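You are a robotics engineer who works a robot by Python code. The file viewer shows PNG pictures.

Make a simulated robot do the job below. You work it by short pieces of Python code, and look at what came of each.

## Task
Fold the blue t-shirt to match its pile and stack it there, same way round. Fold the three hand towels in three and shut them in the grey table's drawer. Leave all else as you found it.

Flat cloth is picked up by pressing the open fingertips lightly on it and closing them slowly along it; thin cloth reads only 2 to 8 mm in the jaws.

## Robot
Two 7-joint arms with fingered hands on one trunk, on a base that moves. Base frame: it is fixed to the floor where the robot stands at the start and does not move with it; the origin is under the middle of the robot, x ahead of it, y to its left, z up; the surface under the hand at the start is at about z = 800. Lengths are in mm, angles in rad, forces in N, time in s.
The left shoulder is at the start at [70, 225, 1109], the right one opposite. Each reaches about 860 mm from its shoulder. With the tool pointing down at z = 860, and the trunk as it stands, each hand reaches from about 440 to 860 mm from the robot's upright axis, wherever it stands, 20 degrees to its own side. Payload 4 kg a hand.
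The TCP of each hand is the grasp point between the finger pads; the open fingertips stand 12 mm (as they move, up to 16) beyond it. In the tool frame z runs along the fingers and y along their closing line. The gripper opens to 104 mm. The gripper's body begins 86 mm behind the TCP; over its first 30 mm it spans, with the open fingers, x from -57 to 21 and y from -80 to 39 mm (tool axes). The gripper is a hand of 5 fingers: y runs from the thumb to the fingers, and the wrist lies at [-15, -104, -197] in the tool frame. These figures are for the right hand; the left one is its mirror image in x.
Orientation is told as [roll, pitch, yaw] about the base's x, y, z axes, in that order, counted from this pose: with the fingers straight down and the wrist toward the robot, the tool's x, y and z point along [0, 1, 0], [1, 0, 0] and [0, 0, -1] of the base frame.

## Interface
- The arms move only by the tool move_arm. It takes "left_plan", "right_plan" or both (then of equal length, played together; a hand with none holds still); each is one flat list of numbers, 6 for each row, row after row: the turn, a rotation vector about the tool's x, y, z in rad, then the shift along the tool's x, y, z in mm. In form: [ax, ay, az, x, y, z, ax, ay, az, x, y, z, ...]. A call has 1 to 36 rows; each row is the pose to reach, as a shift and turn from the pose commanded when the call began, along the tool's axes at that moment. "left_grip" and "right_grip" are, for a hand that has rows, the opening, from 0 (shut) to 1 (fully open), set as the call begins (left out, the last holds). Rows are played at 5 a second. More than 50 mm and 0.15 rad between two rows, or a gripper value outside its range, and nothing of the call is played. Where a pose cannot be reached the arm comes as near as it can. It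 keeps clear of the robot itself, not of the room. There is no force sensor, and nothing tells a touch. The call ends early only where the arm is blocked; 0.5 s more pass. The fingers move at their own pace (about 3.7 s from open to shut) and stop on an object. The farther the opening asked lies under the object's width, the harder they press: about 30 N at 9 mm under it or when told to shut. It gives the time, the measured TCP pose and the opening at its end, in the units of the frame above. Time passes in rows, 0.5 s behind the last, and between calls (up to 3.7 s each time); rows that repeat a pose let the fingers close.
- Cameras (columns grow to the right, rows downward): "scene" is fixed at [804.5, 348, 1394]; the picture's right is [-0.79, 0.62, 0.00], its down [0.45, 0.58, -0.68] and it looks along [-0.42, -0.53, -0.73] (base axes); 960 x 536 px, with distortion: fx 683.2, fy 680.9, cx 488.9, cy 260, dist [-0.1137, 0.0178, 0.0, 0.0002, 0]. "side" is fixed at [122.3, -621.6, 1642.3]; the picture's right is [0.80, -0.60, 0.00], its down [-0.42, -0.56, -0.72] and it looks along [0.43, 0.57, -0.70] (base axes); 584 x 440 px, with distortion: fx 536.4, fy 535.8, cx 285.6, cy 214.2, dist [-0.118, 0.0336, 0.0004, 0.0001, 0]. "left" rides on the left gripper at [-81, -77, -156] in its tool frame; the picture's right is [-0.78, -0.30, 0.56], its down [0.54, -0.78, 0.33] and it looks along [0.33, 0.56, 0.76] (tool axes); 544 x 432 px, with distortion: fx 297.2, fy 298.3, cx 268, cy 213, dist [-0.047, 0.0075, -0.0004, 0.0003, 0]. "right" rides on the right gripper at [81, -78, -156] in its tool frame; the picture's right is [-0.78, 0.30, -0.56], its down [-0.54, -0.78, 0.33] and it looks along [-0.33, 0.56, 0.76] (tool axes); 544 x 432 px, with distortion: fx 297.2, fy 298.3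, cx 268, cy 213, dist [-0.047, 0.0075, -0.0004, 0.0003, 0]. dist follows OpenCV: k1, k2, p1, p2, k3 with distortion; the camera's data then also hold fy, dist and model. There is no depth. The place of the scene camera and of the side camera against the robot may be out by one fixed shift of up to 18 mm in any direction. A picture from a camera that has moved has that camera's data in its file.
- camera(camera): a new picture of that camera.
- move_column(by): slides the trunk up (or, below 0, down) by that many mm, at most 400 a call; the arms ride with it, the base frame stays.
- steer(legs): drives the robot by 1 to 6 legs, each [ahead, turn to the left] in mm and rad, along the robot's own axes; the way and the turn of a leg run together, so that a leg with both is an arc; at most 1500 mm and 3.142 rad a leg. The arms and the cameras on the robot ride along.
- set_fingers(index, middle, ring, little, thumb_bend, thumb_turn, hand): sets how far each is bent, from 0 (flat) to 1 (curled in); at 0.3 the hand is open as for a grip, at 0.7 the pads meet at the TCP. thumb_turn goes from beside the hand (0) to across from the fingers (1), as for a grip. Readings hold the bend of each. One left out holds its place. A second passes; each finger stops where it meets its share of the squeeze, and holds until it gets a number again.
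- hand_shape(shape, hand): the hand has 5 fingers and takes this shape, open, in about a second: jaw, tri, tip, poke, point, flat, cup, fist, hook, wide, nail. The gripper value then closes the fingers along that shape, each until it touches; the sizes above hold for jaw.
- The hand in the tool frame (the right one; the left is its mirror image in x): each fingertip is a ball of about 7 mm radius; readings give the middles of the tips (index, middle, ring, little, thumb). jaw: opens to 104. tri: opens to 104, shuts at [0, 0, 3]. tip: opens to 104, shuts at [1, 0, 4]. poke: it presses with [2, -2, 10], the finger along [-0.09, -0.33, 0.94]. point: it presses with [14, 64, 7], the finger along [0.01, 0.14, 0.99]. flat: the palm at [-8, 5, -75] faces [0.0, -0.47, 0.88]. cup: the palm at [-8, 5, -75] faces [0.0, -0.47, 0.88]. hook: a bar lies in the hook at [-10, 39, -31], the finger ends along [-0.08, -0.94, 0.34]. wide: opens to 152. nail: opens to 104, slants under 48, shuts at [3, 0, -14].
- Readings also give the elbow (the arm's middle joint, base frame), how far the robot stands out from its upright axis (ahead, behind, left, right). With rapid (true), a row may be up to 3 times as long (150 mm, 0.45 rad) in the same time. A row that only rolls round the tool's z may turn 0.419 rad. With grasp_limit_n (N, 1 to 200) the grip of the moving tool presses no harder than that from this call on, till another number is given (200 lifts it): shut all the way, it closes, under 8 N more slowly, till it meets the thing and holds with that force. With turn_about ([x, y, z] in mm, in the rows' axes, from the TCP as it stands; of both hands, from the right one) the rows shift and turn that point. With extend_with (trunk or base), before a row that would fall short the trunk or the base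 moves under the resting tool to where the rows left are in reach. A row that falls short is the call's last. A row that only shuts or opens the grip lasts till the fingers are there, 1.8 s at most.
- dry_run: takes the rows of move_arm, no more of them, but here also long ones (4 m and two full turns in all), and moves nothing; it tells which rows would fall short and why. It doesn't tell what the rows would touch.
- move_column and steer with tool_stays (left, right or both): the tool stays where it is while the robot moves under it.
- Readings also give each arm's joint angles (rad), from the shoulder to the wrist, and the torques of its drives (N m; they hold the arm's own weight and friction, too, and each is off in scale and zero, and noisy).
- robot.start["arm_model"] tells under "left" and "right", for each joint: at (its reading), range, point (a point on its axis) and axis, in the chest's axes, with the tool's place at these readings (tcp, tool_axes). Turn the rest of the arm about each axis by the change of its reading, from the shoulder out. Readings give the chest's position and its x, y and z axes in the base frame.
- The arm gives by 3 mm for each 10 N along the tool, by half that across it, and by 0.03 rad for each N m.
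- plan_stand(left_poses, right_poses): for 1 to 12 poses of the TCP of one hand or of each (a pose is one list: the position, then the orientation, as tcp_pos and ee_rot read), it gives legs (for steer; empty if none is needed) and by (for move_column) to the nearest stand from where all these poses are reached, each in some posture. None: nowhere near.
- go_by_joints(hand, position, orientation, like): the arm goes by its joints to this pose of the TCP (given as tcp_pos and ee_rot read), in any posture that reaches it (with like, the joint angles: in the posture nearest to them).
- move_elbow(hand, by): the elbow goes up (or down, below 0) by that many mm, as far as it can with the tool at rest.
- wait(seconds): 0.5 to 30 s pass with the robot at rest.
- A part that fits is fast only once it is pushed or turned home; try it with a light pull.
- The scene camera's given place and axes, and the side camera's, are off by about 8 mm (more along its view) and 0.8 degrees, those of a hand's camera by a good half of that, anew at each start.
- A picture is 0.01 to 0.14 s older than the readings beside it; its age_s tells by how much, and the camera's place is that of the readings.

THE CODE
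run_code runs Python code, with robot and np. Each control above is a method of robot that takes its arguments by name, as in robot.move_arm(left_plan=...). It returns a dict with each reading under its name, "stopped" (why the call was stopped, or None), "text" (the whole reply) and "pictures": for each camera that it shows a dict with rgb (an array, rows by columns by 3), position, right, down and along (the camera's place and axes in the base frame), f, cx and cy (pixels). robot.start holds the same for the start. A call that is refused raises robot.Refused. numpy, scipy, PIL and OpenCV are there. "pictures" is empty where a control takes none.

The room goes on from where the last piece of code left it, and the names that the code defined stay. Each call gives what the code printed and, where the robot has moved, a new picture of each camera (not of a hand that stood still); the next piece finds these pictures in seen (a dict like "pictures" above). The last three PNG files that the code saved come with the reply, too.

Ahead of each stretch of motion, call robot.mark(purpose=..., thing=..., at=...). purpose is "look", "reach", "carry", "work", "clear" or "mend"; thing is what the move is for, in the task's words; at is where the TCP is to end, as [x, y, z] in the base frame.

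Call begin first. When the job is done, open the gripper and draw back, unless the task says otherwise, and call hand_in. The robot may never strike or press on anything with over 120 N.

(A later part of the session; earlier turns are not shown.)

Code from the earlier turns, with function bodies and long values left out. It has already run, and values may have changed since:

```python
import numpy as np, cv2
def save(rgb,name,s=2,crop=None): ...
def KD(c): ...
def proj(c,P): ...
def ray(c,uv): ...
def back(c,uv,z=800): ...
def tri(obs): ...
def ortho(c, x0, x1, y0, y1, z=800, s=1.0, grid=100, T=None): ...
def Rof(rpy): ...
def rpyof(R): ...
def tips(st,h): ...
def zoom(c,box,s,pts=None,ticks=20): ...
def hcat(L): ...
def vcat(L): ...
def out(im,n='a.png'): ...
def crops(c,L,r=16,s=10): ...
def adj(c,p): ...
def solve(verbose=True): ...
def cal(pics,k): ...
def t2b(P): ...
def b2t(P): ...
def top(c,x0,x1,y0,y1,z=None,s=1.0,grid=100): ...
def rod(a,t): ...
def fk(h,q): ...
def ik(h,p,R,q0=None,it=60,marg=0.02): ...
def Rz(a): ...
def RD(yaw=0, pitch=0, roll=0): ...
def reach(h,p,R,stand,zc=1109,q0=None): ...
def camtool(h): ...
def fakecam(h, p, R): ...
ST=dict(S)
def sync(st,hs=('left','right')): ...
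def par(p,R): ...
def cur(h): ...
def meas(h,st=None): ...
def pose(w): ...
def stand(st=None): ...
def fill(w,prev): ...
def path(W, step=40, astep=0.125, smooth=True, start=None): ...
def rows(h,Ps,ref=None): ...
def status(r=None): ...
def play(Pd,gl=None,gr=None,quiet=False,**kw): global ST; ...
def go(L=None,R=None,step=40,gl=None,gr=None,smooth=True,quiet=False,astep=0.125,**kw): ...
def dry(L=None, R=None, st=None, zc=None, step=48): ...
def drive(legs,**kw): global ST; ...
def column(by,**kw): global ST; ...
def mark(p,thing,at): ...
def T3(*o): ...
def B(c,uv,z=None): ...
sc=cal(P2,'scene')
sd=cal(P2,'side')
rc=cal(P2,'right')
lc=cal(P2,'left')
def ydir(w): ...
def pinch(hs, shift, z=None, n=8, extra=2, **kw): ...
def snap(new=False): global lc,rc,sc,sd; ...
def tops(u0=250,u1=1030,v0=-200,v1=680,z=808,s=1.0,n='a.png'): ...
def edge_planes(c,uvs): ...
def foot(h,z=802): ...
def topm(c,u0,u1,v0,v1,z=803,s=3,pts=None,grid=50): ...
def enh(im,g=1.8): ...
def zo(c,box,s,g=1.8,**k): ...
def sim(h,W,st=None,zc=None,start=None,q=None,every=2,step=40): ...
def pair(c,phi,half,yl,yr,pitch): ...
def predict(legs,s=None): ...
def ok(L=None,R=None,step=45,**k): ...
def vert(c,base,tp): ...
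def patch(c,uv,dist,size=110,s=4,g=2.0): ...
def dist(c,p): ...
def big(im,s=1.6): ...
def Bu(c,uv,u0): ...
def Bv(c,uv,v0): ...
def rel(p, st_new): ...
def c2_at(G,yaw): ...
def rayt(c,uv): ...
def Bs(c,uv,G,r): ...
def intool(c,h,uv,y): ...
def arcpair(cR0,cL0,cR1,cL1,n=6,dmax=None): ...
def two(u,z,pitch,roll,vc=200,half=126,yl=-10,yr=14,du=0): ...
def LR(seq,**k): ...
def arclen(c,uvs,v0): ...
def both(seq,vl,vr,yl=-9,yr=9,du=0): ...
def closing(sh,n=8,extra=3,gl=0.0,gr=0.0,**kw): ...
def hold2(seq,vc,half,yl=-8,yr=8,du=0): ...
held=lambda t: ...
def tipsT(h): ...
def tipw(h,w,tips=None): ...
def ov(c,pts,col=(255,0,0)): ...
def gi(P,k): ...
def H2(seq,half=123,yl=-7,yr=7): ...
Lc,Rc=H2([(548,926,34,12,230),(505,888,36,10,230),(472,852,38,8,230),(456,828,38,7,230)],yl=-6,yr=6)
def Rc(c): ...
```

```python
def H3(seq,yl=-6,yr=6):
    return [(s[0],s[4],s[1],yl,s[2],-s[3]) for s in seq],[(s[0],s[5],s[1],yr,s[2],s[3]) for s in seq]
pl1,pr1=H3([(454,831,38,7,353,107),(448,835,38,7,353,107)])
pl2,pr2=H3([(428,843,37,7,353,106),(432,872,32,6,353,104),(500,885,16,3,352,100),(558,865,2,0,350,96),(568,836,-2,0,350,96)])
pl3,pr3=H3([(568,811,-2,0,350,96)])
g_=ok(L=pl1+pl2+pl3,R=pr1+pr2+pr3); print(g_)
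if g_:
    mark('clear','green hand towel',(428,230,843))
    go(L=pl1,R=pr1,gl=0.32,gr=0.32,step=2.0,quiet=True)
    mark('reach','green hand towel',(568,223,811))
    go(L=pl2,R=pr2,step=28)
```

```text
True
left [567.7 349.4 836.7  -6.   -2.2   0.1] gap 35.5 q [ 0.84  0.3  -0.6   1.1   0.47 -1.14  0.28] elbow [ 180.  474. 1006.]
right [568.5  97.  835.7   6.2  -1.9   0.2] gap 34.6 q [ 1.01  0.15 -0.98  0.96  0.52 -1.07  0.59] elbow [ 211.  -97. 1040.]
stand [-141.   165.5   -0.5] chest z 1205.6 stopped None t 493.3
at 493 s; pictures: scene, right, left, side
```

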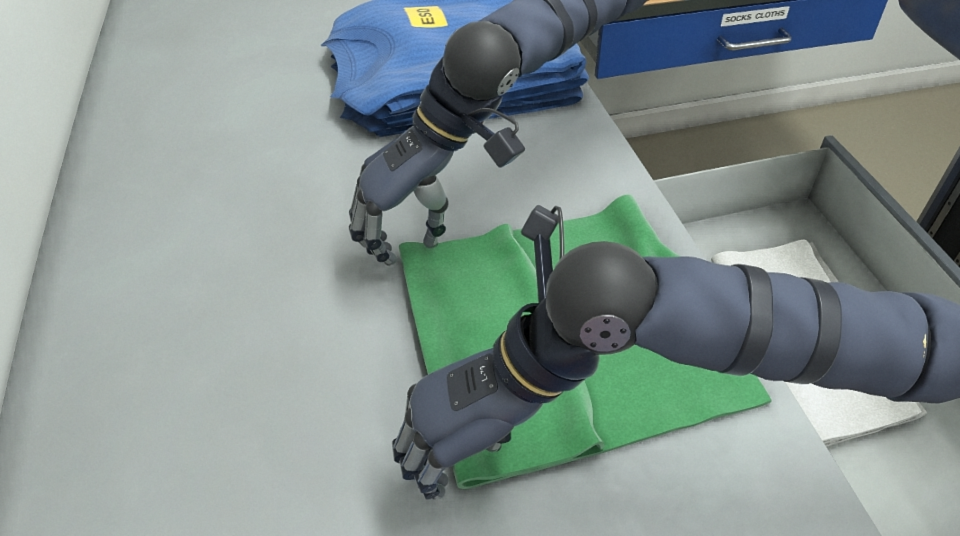

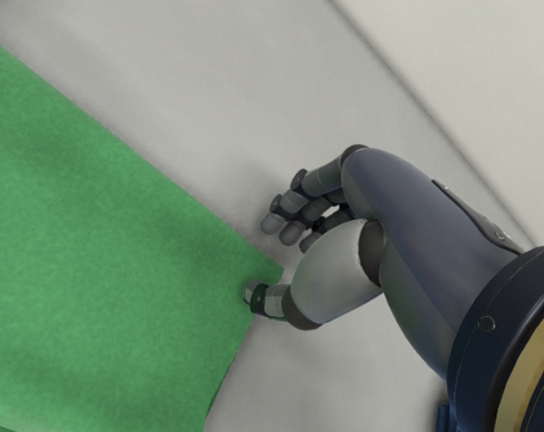

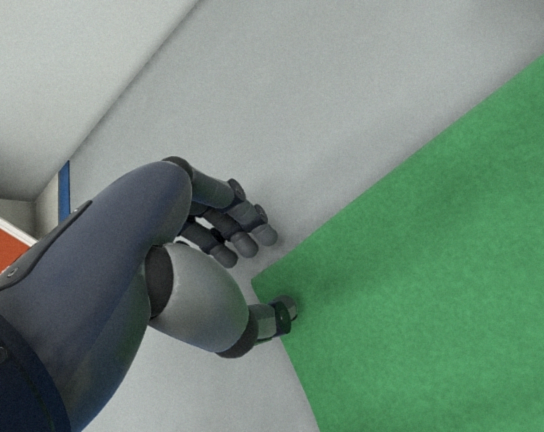

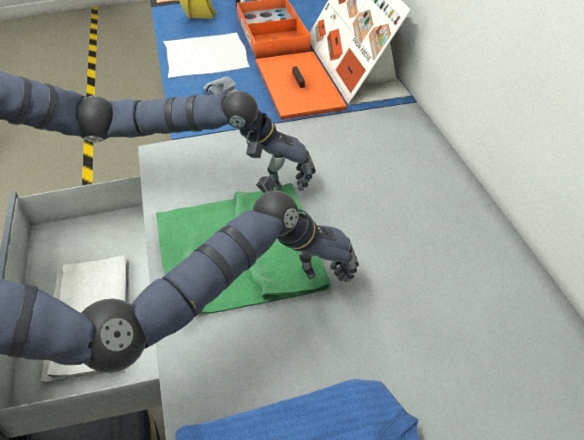

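```python
snap()
print('L crease',B(lc,[(252,279),(300,244),(400,167)],812).round(1),'side',B(lc,[(275,335),(300,390)],808).round(1))
print('R crease',B(rc,[(284,268),(230,228),(130,148)],812).round(1),'side',B(rc,[(252,325),(222,385)],808).round(1))
tL=tipw('left',(568,350,811,-6,-2,0)); tR=tipw('right',(568,96,811,6,-2,0)); print(tL.round(),tR.round())
tL[:,2]=808;tR[:,2]=808
out(hcat([zo(ov(lc,tL),(200,190,380,370),3.2,1.5),zo(ov(rc,tR),(160,190,340,370),3.2,1.5)]),'a.png')
```

```text
L crease [[581.5 376.3 812. ]
 [580.3 330.1 812. ]
 [580.  247.9 812. ]] side [[538.9 379.5 808. ]
 [502.3 378.9 808. ]]
R crease [[581.   71.3 812. ]
 [580.  123.6 812. ]
 [581.5 207.5 812. ]] side [[532.9  74.4 808. ]
 [492.5  76.4 808. ]]
[[591. 342. 805.]
 [592. 358. 807.]
 [595. 375. 810.]
 [598. 390. 822.]
 [543. 353. 809.]] [[589. 104. 807.]
 [593.  88. 806.]
 [594.  72. 810.]
 [599.  57. 822.]
 [544.  93. 809.]]
at 493 s; pictures: a.png
```

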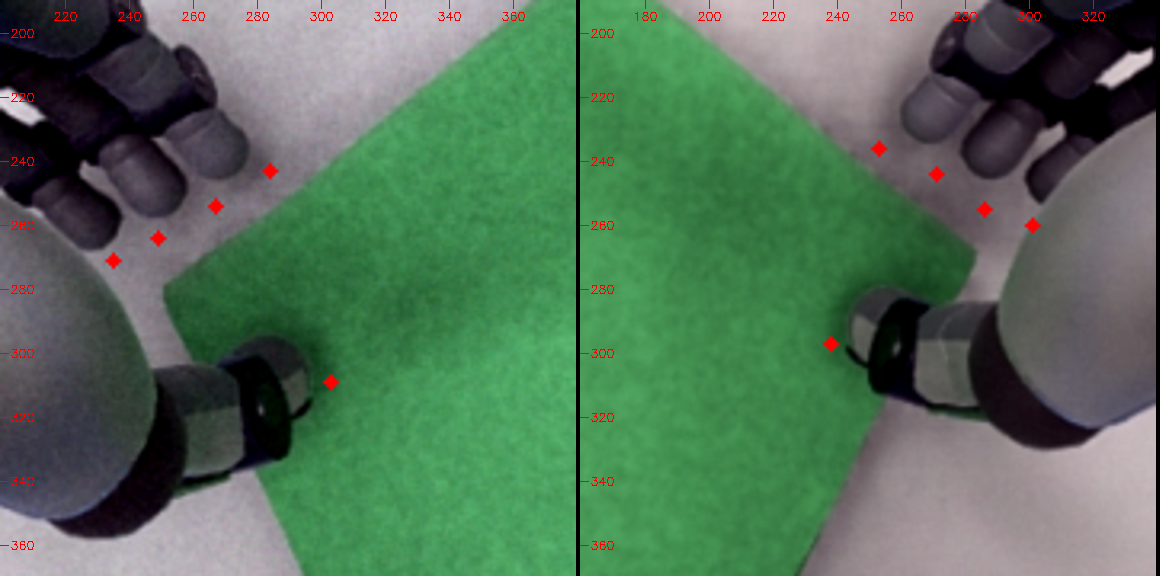

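```python
pl,pr=H3([(571,822,-2,0,351,98),(571,811,-2,0,351,98)])
if ok(L=pl,R=pr):
    go(L=pl,R=pr,step=13,quiet=True)
    pinch(['left','right'],-12)
    print('held',held(ST['left_fingertips']),held(ST['right_fingertips']))
```

```text
left [558.6 350.8 815.9  -6.   -1.8   0.1] gap 0.0 q [ 0.8   0.31 -0.6   1.1   0.46 -1.1   0.29] elbow [170. 475. 995.]
right [559.8  97.9 815.8   5.8  -1.8  -0. ] gap 0.0 q [ 0.97  0.14 -0.98  0.96  0.49 -1.04  0.61] elbow [ 205.  -95. 1030.]
stand [-141.   165.5   -0.5] chest z 1205.6 stopped None t 496.6
held 16.2 13.850000000000001
at 497 s; pictures: scene, right, left, side
```

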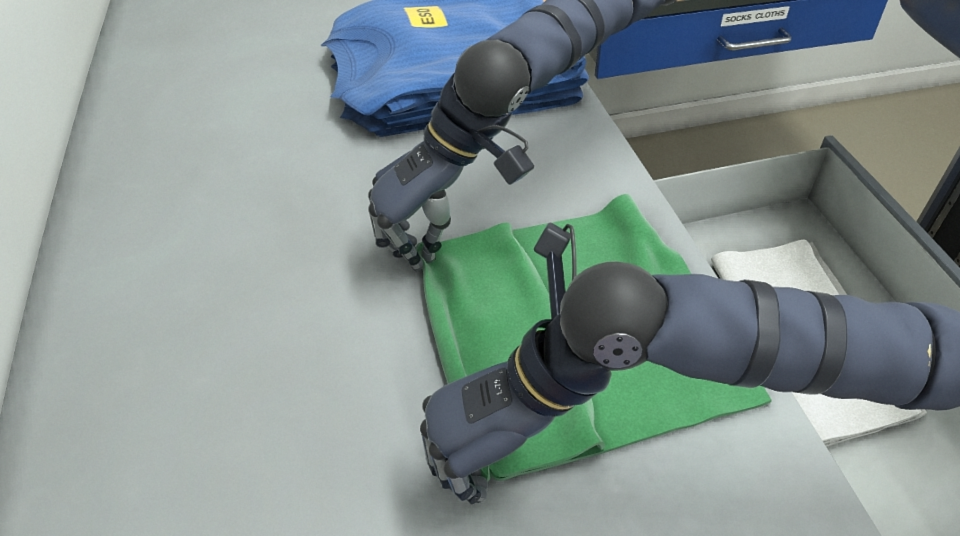

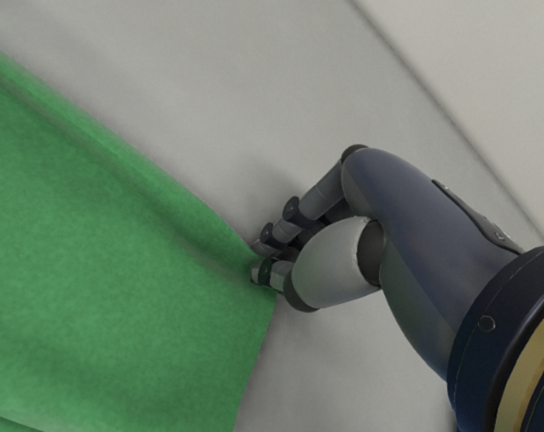

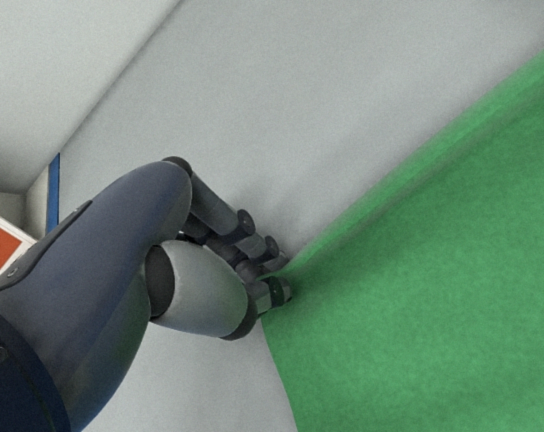

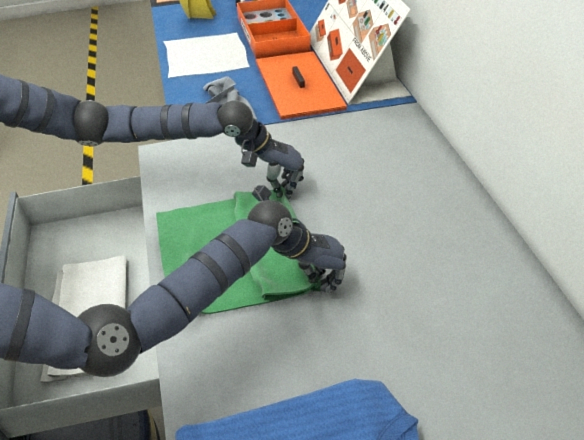

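```python
pl,pr=H3([(552,862,0,2,352,99),(490,975,3,6,355,102),(405,1085,5,10,359,106),(340,1150,5,12,361,108)])
g_=ok(L=pl,R=pr); print(g_)
if g_:
    mark('carry','green hand towel',(50,235,1150))
    go(L=pl,R=pr,step=30,quiet=True)
    print('held',held(ST['left_fingertips']),held(ST['right_fingertips']))
    drive([[-290,0]])
    print('held',held(ST['left_fingertips']),held(ST['right_fingertips']))
```

```text
True
held 15.3 12.4
left [  52.2  363.3 1151.7   -6.3    5.   -11.9] gap 0.0 q [ 1.06  0.86 -0.44  2.22  1.17 -1.76  0.91] elbow [-151.  635. 1114.]
right [  51.6  110.5 1151.     5.8    5.1   11.9] gap 0.0 q [ 1.33  0.51 -0.85  2.15  0.99 -1.83  1.24] elbow [ -71. -209. 1149.]
stand [-426.8  171.2   -0.7] chest z 1205.8 stopped None t 503.2
held 15.3 13.299999999999999
at 503 s; pictures: scene, right, left, side
```

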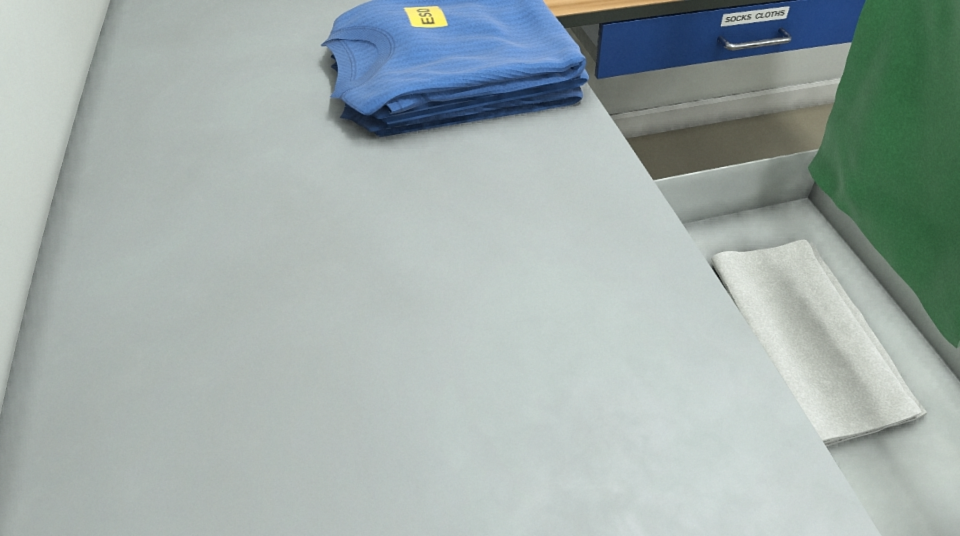

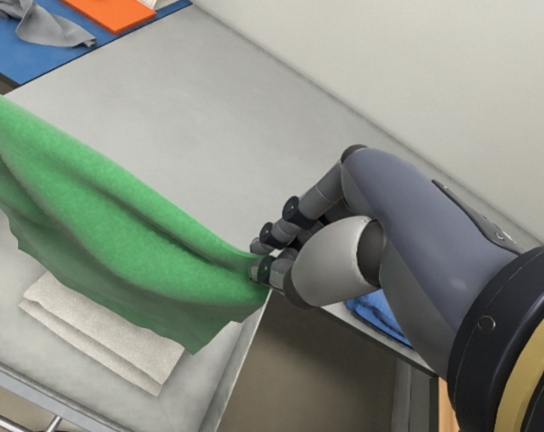

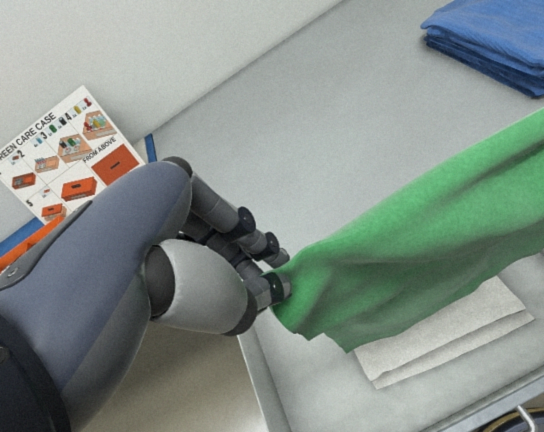

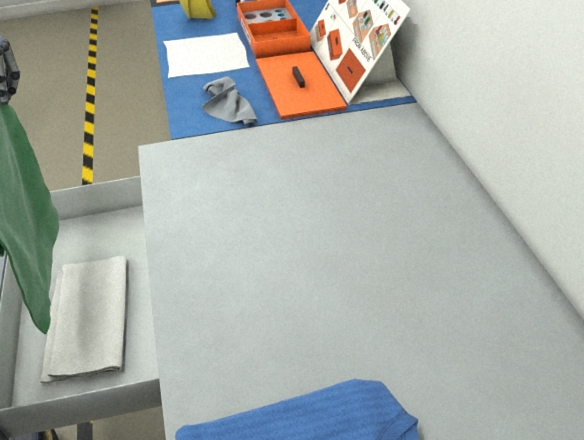

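```python
snap()
out(zo(lc,(250,90,544,400),3.2,1.6),'a.png'); out(zo(rc,(0,80,290,400),3.2,1.6),'b.png'); out(zo(sd,(0,80,140,400),3,1.5),'c.png')
print('hem R',T3((sc,(809,168)),(sd,(46,333)),(rc,(194,353))))
print('hem L',T3((sc,(956,346)),(sd,(59,222)),(lc,(348,352))))
print('white',B(sd,[(125,257),(123,368),(63,264),(48,377),(41,381)],674).round())
```

```text
[ 47.2  86.8 825.6] [2.1 1.2 2.6]
hem R [ 47.22  86.75 825.61]
[ 54.6 379.5 823.1] [1.2 1.8 1.1]
hem L [ 54.58 379.51 823.12]
white [[168. 379. 674.]
 [150.  79. 674.]
 [ 19. 394. 674.]
 [ -1.  93. 674.]
 [-15.  87. 674.]]
at 503 s; pictures: a.png, b.png, c.png
```

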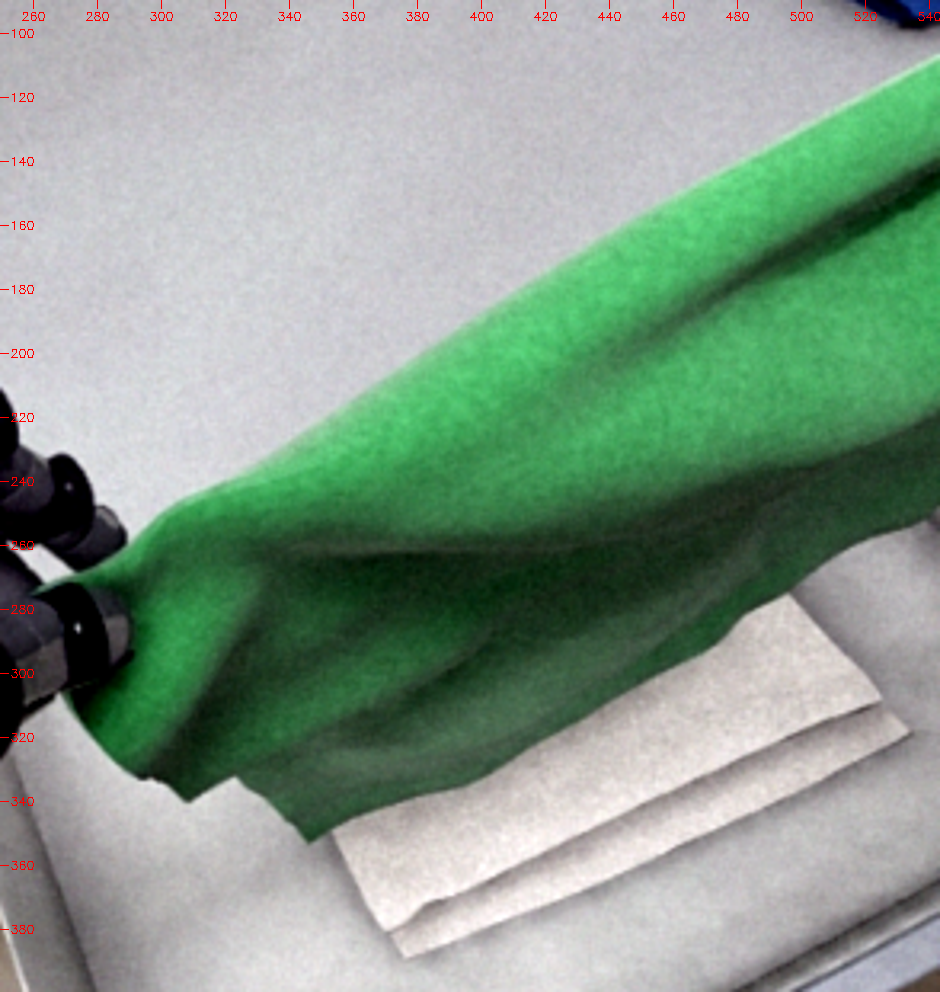

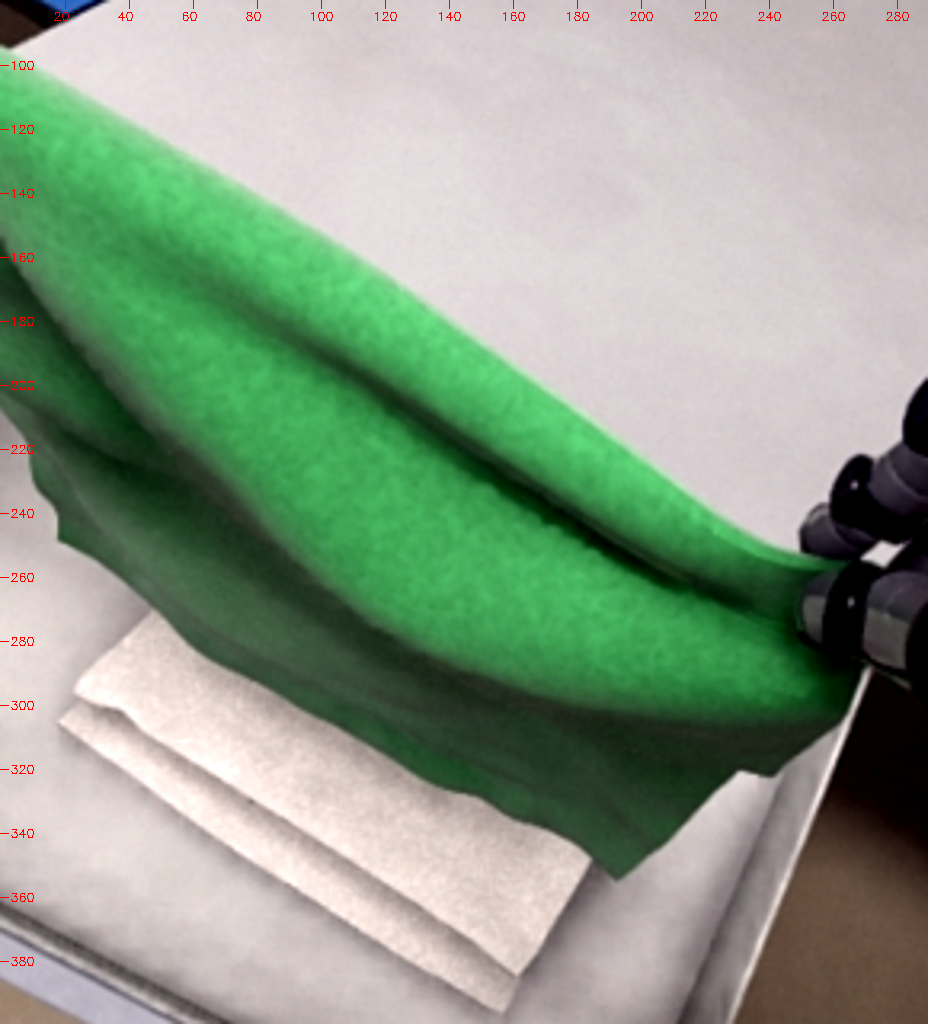

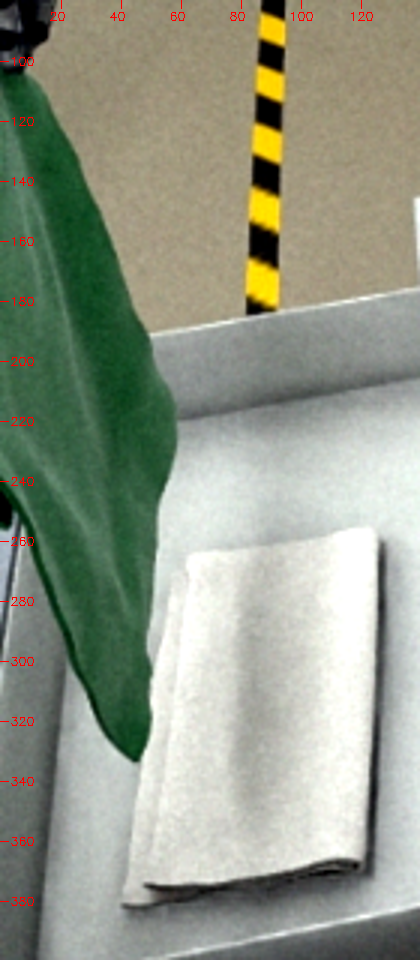

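```python
for v in (372,380,388): print('L',Bv(lc,(309,340),v).round(), 'R',Bv(rc,(240,322),470-v).round())
print(Bu(lc,(309,340),45).round(),Bu(rc,(240,322),45).round(), Bu(lc,(348,352),54).round())
print(T3((rc,(240,322)),(sd,(1,254))))
out(zo(lc,(270,270,400,370),7,2.2),'a.png'); out(zo(rc,(150,270,280,370),7,2.2),'b.png')
```

```text
L [  24.  372. 1084.] R [  28.   98. 1090.]
L [  34.  380. 1045.] R [  41.   90. 1055.]
L [  45.  388. 1007.] R [  54.   82. 1019.]
[  45.  388. 1007.] [  45.   87. 1043.] [ 54. 380. 821.]
[  47.4   87.8 1040.7] [1.7 1.7]
[  47.42   87.78 1040.66]
at 503 s; pictures: a.png, b.png
```

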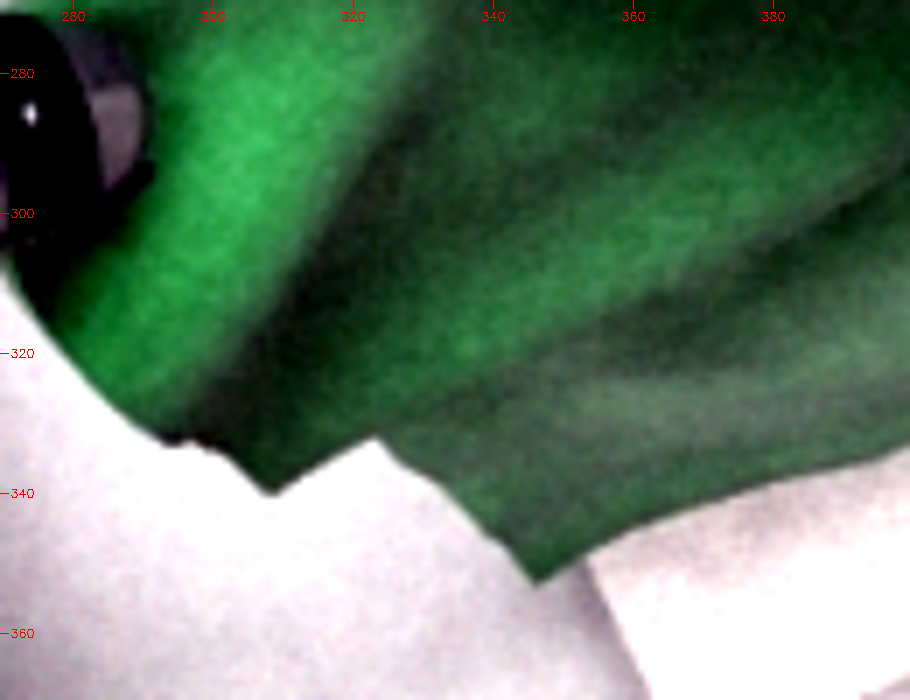

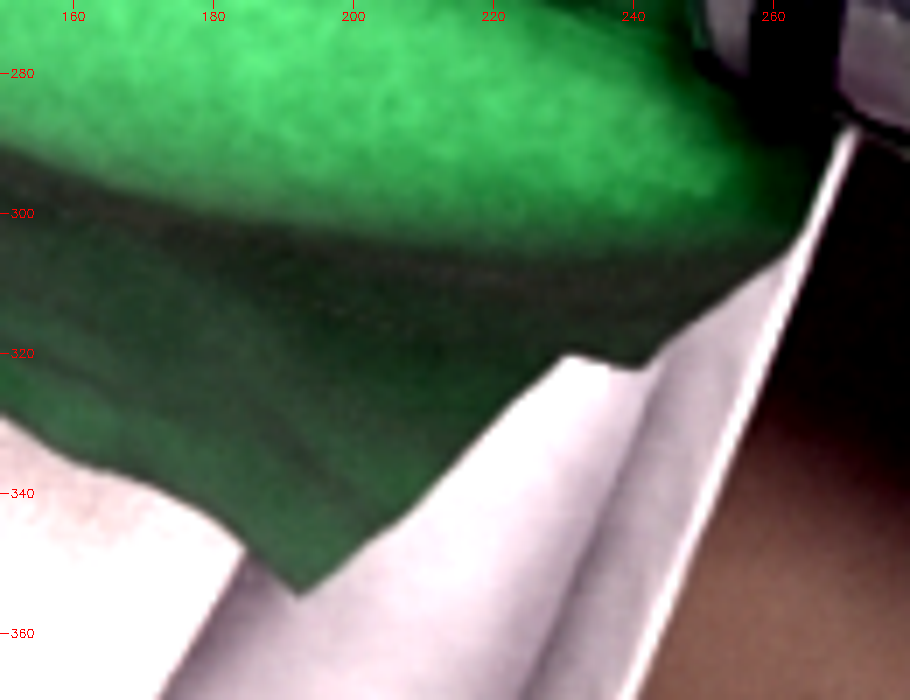

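```python
def H4(seq,vl,vr,du=7,yl=-8,yr=4):
    return [(s[0]+du,vl,s[1],yl,s[2],-s[3]) for s in seq],[(s[0]-du,vr,s[1],yr,s[2],s[3]) for s in seq]
pl1,pr1=H4([(15,1080,3,11),(-15,1014,2,10)],365,112)
pl2,pr2=H4([(-8,1001,2,10),(12,994,2,9),(29,984,2,9),(70,944,2,7),(130,884,2,5),(187,829,2,3)],365,112)
pl3,pr3=H4([(150,802,2,2),(110,758,2,1),(76,718,2,0),(60,698,2,0)],365,112)
g_=ok(L=pl1+pl2+pl3,R=pr1+pr2+pr3); print(g_)
if g_:
    mark('work','green hand towel',(187,238,829))
    go(L=pl1,R=pr1,step=24,quiet=True)
    go(L=pl2,R=pr2,step=18)
    print('held',held(ST['left_fingertips']),held(ST['right_fingertips']))
```

```text
True
left [196.2 365.  827.   -8.3   1.7  -3.3] gap 0.0 q [ 0.65  0.62 -0.75  1.57  0.58 -1.07  0.53] elbow [-173.  569.  994.]
right [181.8 112.7 827.7   4.2   1.8   3.1] gap 0.0 q [ 1.04  0.43 -1.39  1.53  0.5  -1.12  1.17] elbow [ -94. -182. 1052.]
stand [-426.8  171.2   -0.7] chest z 1205.5 stopped None t 513.5
held 15.3 13.1
at 514 s; pictures: scene, right, left, side
```

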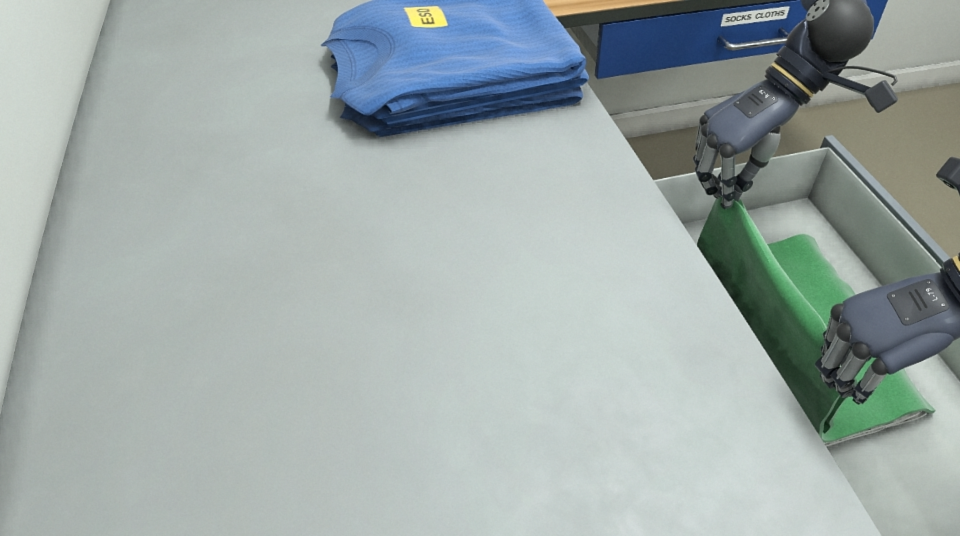

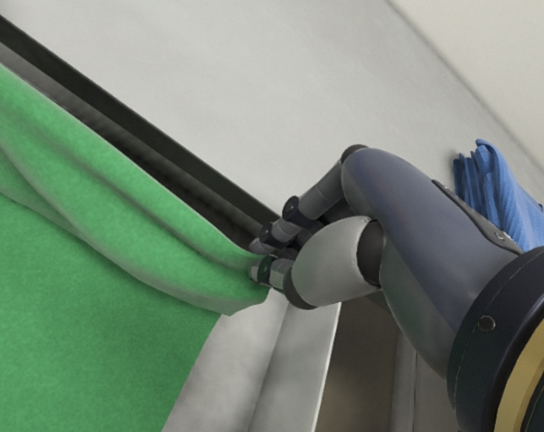

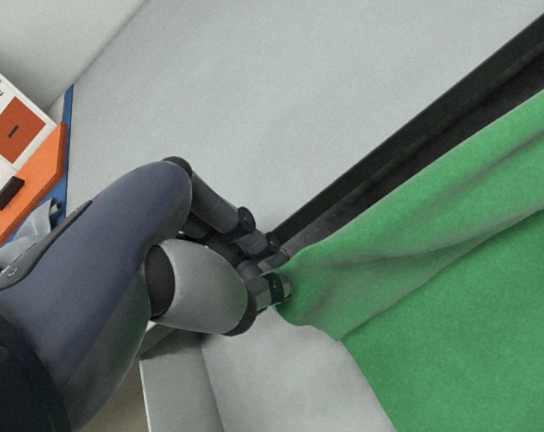

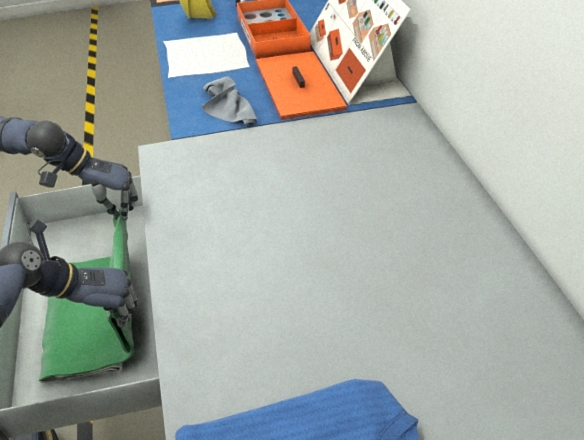

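```python
snap()
out(zo(sd,(20,240,150,400),6,1.5),'a.png'); out(zo(sc,(790,340,950,460),6,1.5),'b.png')
print('hem',B(sd,[(40,377),(47,300)],679).round(),B(sc,[(934,411),(810,236),(880,335)],679).round())
print('flapL',T3((sc,(826,432)),(lc,(341,340))))
print('flapR',T3((sd,(128,352)),(rc,(229,316))))
```

```text
hem [[-16.  94. 679.]
 [-11. 289. 679.]] [[  3. 386. 679.]
 [-12.  85. 679.]
 [ -1. 269. 679.]]
[163.8 379.3 703. ] [0.8 0.8]
flapL [163.76 379.31 703.02]
[170.2  83.1 719.4] [1.1 1.1]
flapR [170.16  83.08 719.38]
at 514 s; pictures: a.png, b.png
```

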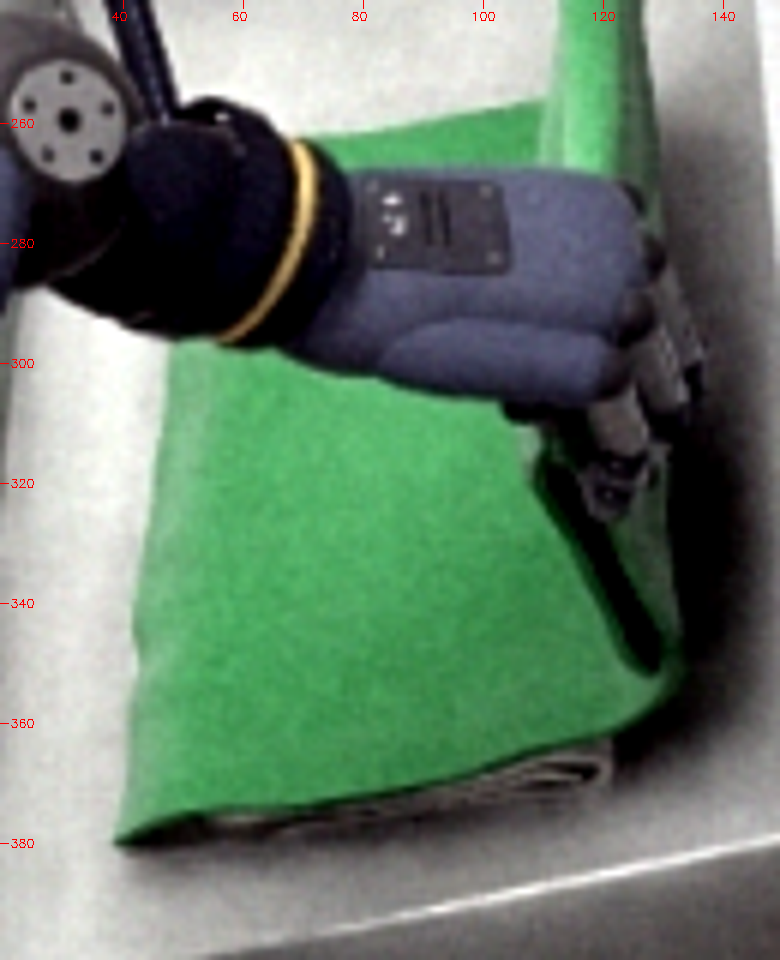

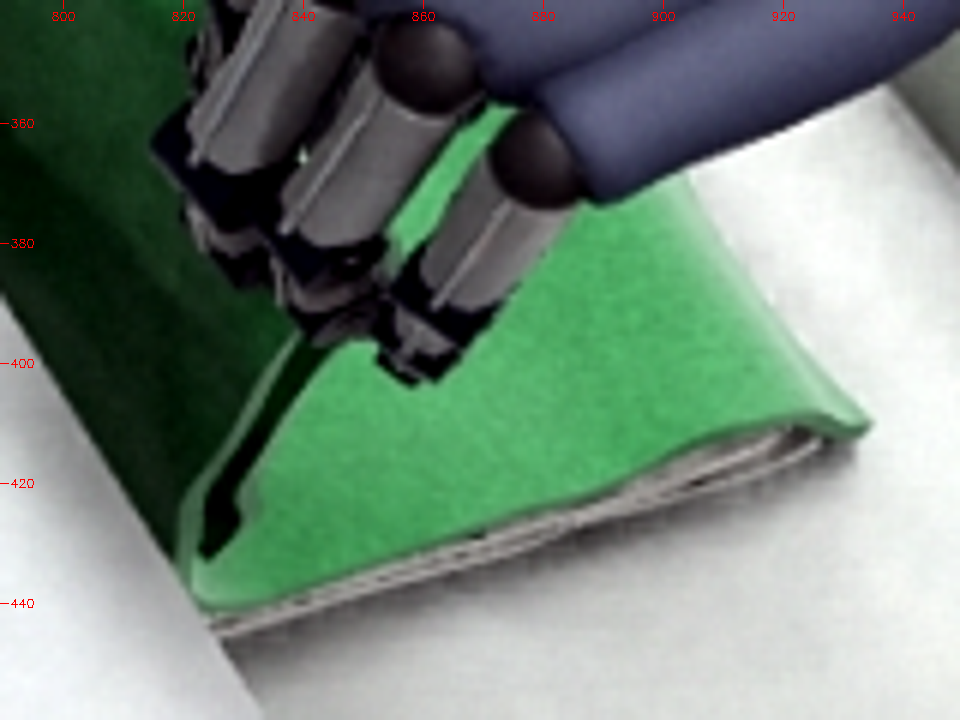

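```python
pl3,pr3=H4([(148,802,2,2),(105,758,2,1),(70,718,2,0),(54,699,2,0)],365,112)
pl4,pr4=H4([(51,701,1,0),(47,706,0,0)],365,112)
pl5,pr5=H4([(44,730,-1,0)],365,112)
g_=ok(L=pl3+pl4+pl5,R=pr3+pr4+pr5); print(g_)
if g_:
    mark('work','green hand towel',(54,238,699))
    go(L=pl3,R=pr3,step=18,quiet=True)
    mark('mend','green hand towel',(44,238,730))
    go(L=pl4,R=pr4,gl=0.34,gr=0.34,step=1.8,quiet=True)
    go(L=pl5,R=pr5,step=13)
```

```text
True
left [ 52.1 365.2 728.6  -8.   -0.9  -0. ] gap 37.0 q [ 0.25  0.74 -0.78  1.86  0.27 -1.01  0.77] elbow [-276.  600.  963.]
right [ 38.  111.2 729.3   3.9  -0.9   0.1] gap 34.6 q [ 0.77  0.5  -1.51  1.78  0.18 -1.25  1.4 ] elbow [-152. -201.  992.]
stand [-426.8  171.2   -0.7] chest z 1206.3 stopped None t 519.5
at 520 s; pictures: scene, right, left, side
```

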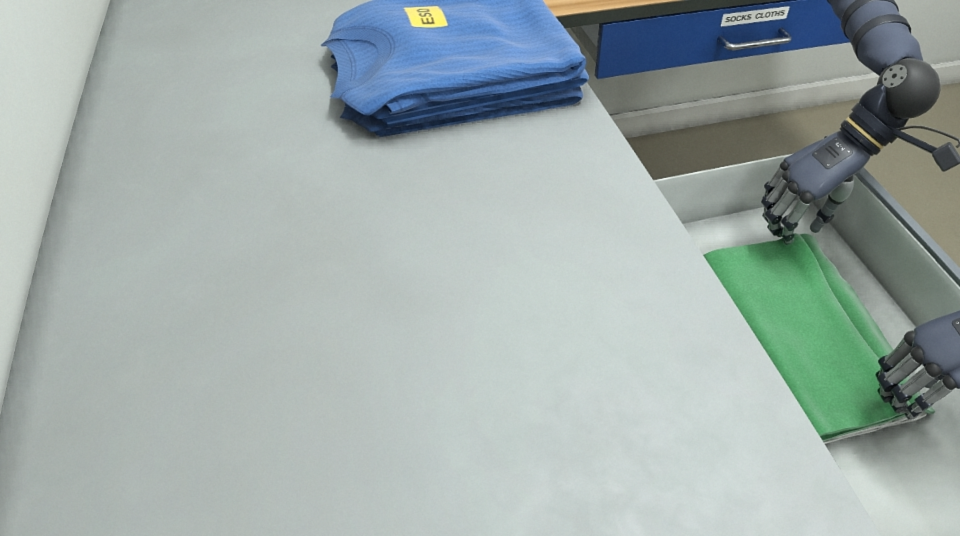

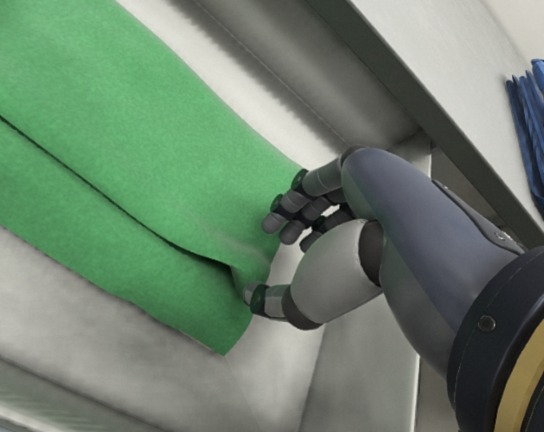

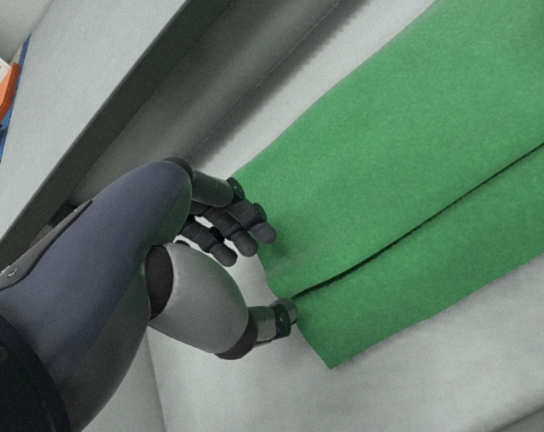

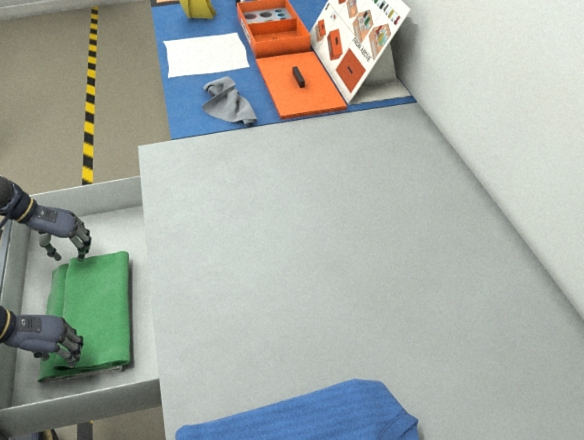

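```python
snap()
out(zo(lc,(200,170,440,390),4.5,1.5),'a.png'); out(zo(rc,(100,170,340,390),4.5,1.5),'b.png'); out(hcat([zo(sd,(20,240,150,400),4.5,1.5),zo(sc,(690,220,950,460),3,1.5)]),'c.png')
print('L crease1',B(lc,[(295,296),(330,280),(380,250),(450,203),(540,145)],687).round())
print('R crease1',B(rc,[(230,265),(190,252),(130,213),(60,160),(5,119)],687).round())
print('hem',B(lc,[(331,369),(430,318)],674).round(),B(rc,[(224,355),(120,298)],674).round())
print('crease2',B(lc,[(235,175),(330,90)],684).round(),B(rc,[(300,165),(200,82)],684).round(),B(sd,[(128,252),(130,362)],684).round())
```

```text
L crease1 [[ 43. 374. 687.]
 [ 37. 346. 687.]
 [ 33. 306. 687.]
 [ 30. 256. 687.]
 [ 25. 200. 687.]]
R crease1 [[ 36. 119. 687.]
 [ 27. 150. 687.]
 [ 27. 197. 687.]
 [ 30. 249. 687.]
 [ 32. 286. 687.]]
hem [[ -8. 382. 674.]
 [-14. 309. 674.]] [[-19.  88. 674.]
 [-19. 171. 674.]]
crease2 [[182. 371. 684.]
 [176. 251. 684.]] [[172.  98. 684.]
 [169. 222. 684.]] [[177. 384. 684.]
 [167.  83. 684.]]
at 520 s; pictures: a.png, b.png, c.png
```

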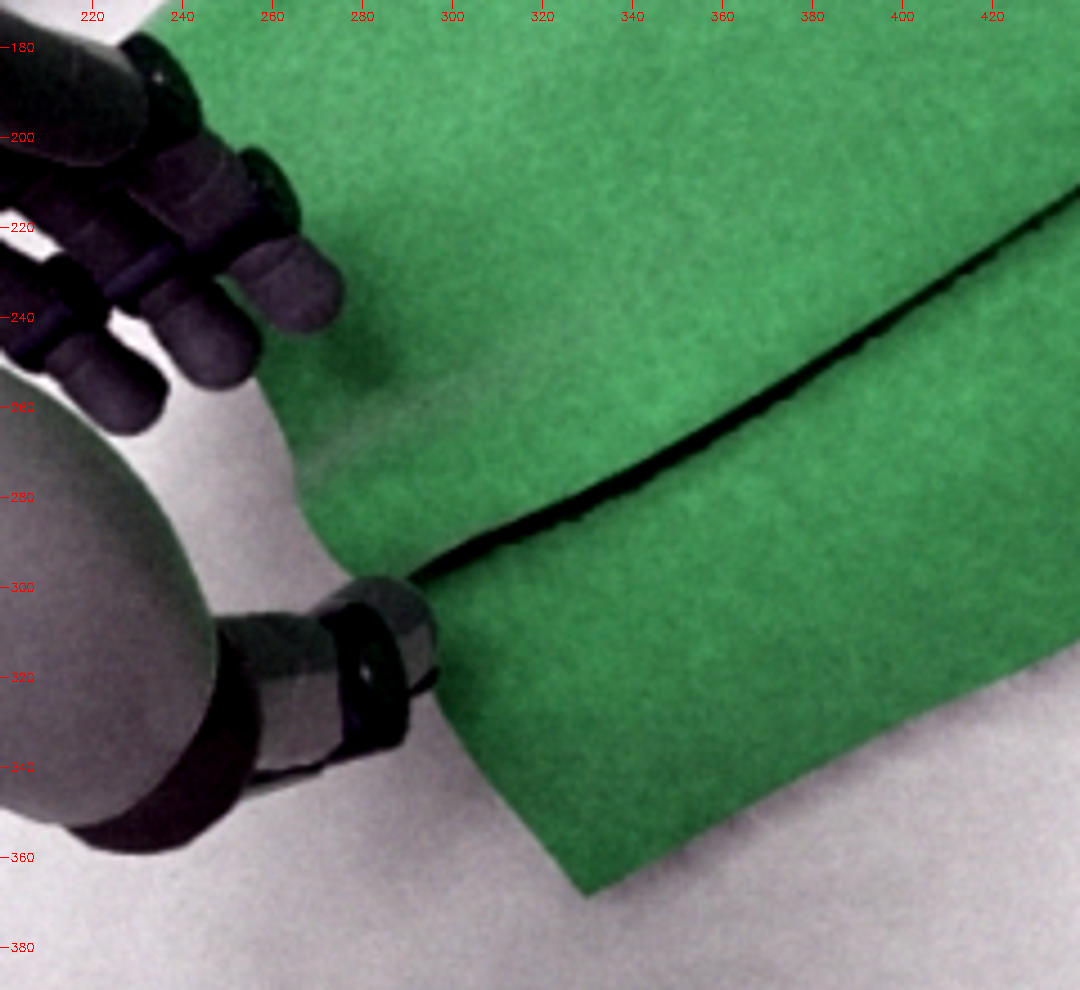

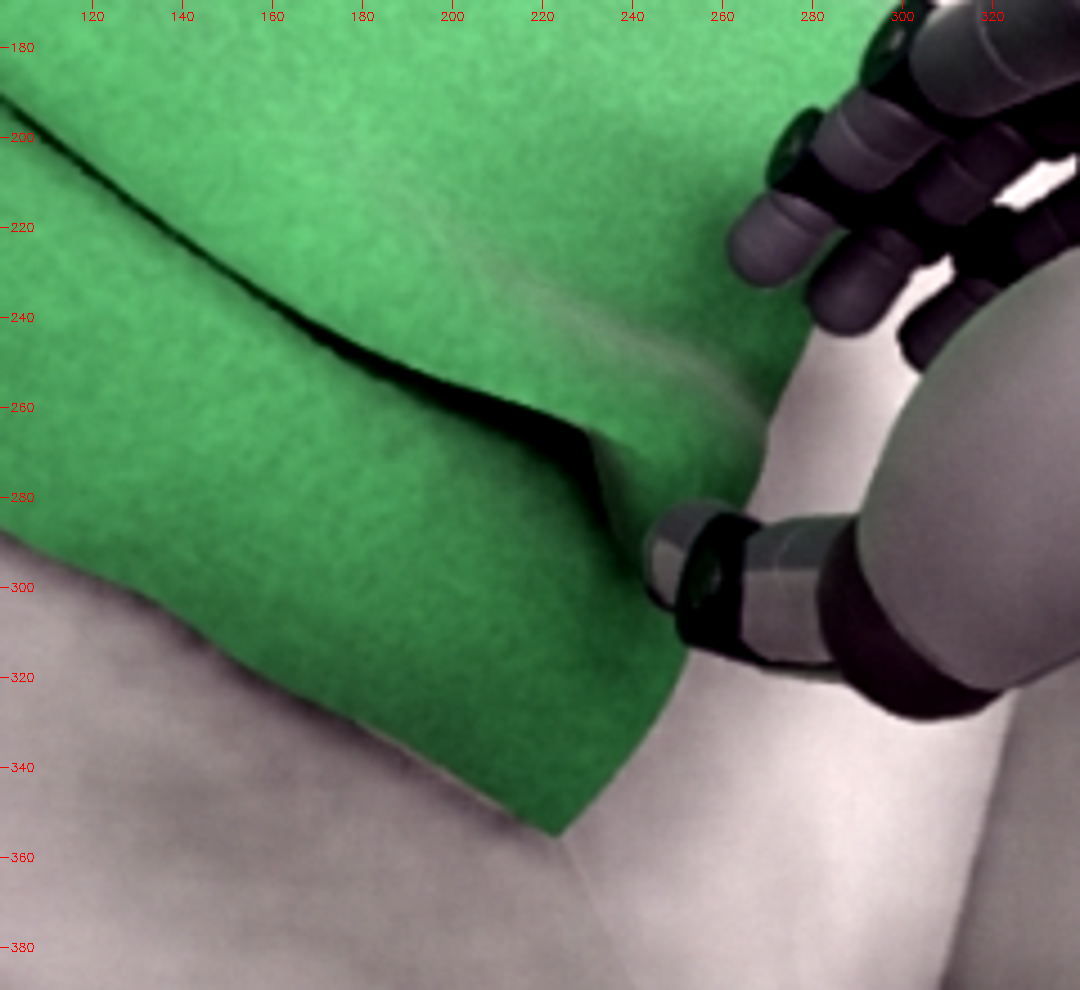

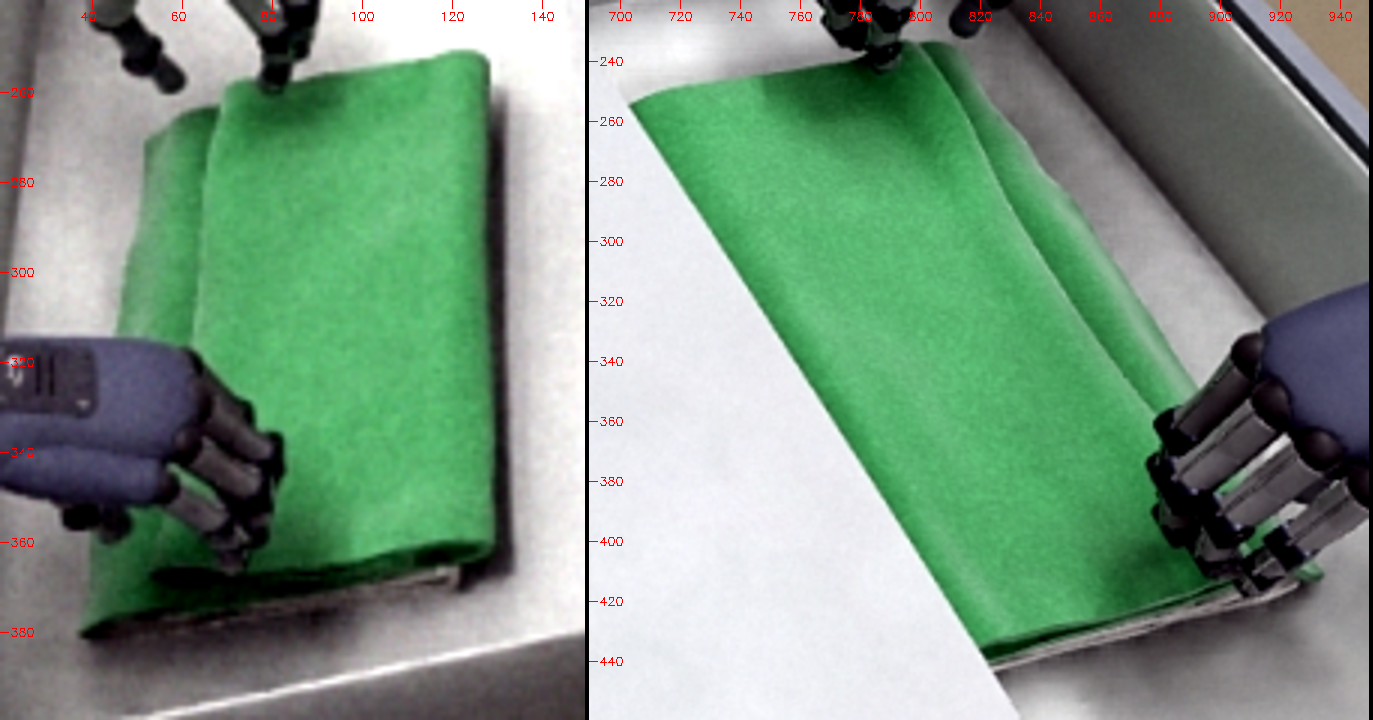

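```python
pl=[(44,358,705,-8,1,0),(44,358,684.5,-8,1,0)]; pr=[(34,108,705,4,1,0),(34,108,684.5,4,1,0)]
if ok(L=pl,R=pr):
    mark('mend','green hand towel',(39,233,685))
    go(L=pl,R=pr,gr=0.38,step=12,quiet=True)
    print(ST['left_fingertips'],ST['right_fingertips'])
    pinch(['left','right'],{'left':15,'right':17},n=9)
    print('held',held(ST['left_fingertips']),held(ST['right_fingertips']))
```

```text
[[-6.6, 25.0, 4.0], [10.6, 24.5, 2.7], [27.4, 25.2, 0.0], [42.3, 27.0, -12.0], [0.0, -26.2, 3.1]] [[5.9, 25.8, 3.8], [-10.7, 25.8, 4.1], [-28.2, 26.4, 0.3], [-41.3, 29.4, -12.0], [0.9, -26.6, 3.1]]
left [ 60.2 355.9 688.3  -8.    1.2  -0.3] gap 0.0 q [ 0.23  0.66 -0.81  1.72  0.17 -0.89  0.79] elbow [-276.  583.  948.]
right [ 52.2 110.5 688.4   3.9   1.4   0.4] gap 0.0 q [ 0.73  0.46 -1.54  1.63  0.09 -1.12  1.45] elbow [-157. -190.  980.]
stand [-426.8  171.2   -0.6] chest z 1206.0 stopped None t 523.6
held 15.2 15.4
at 524 s; pictures: scene, right, left, side
```

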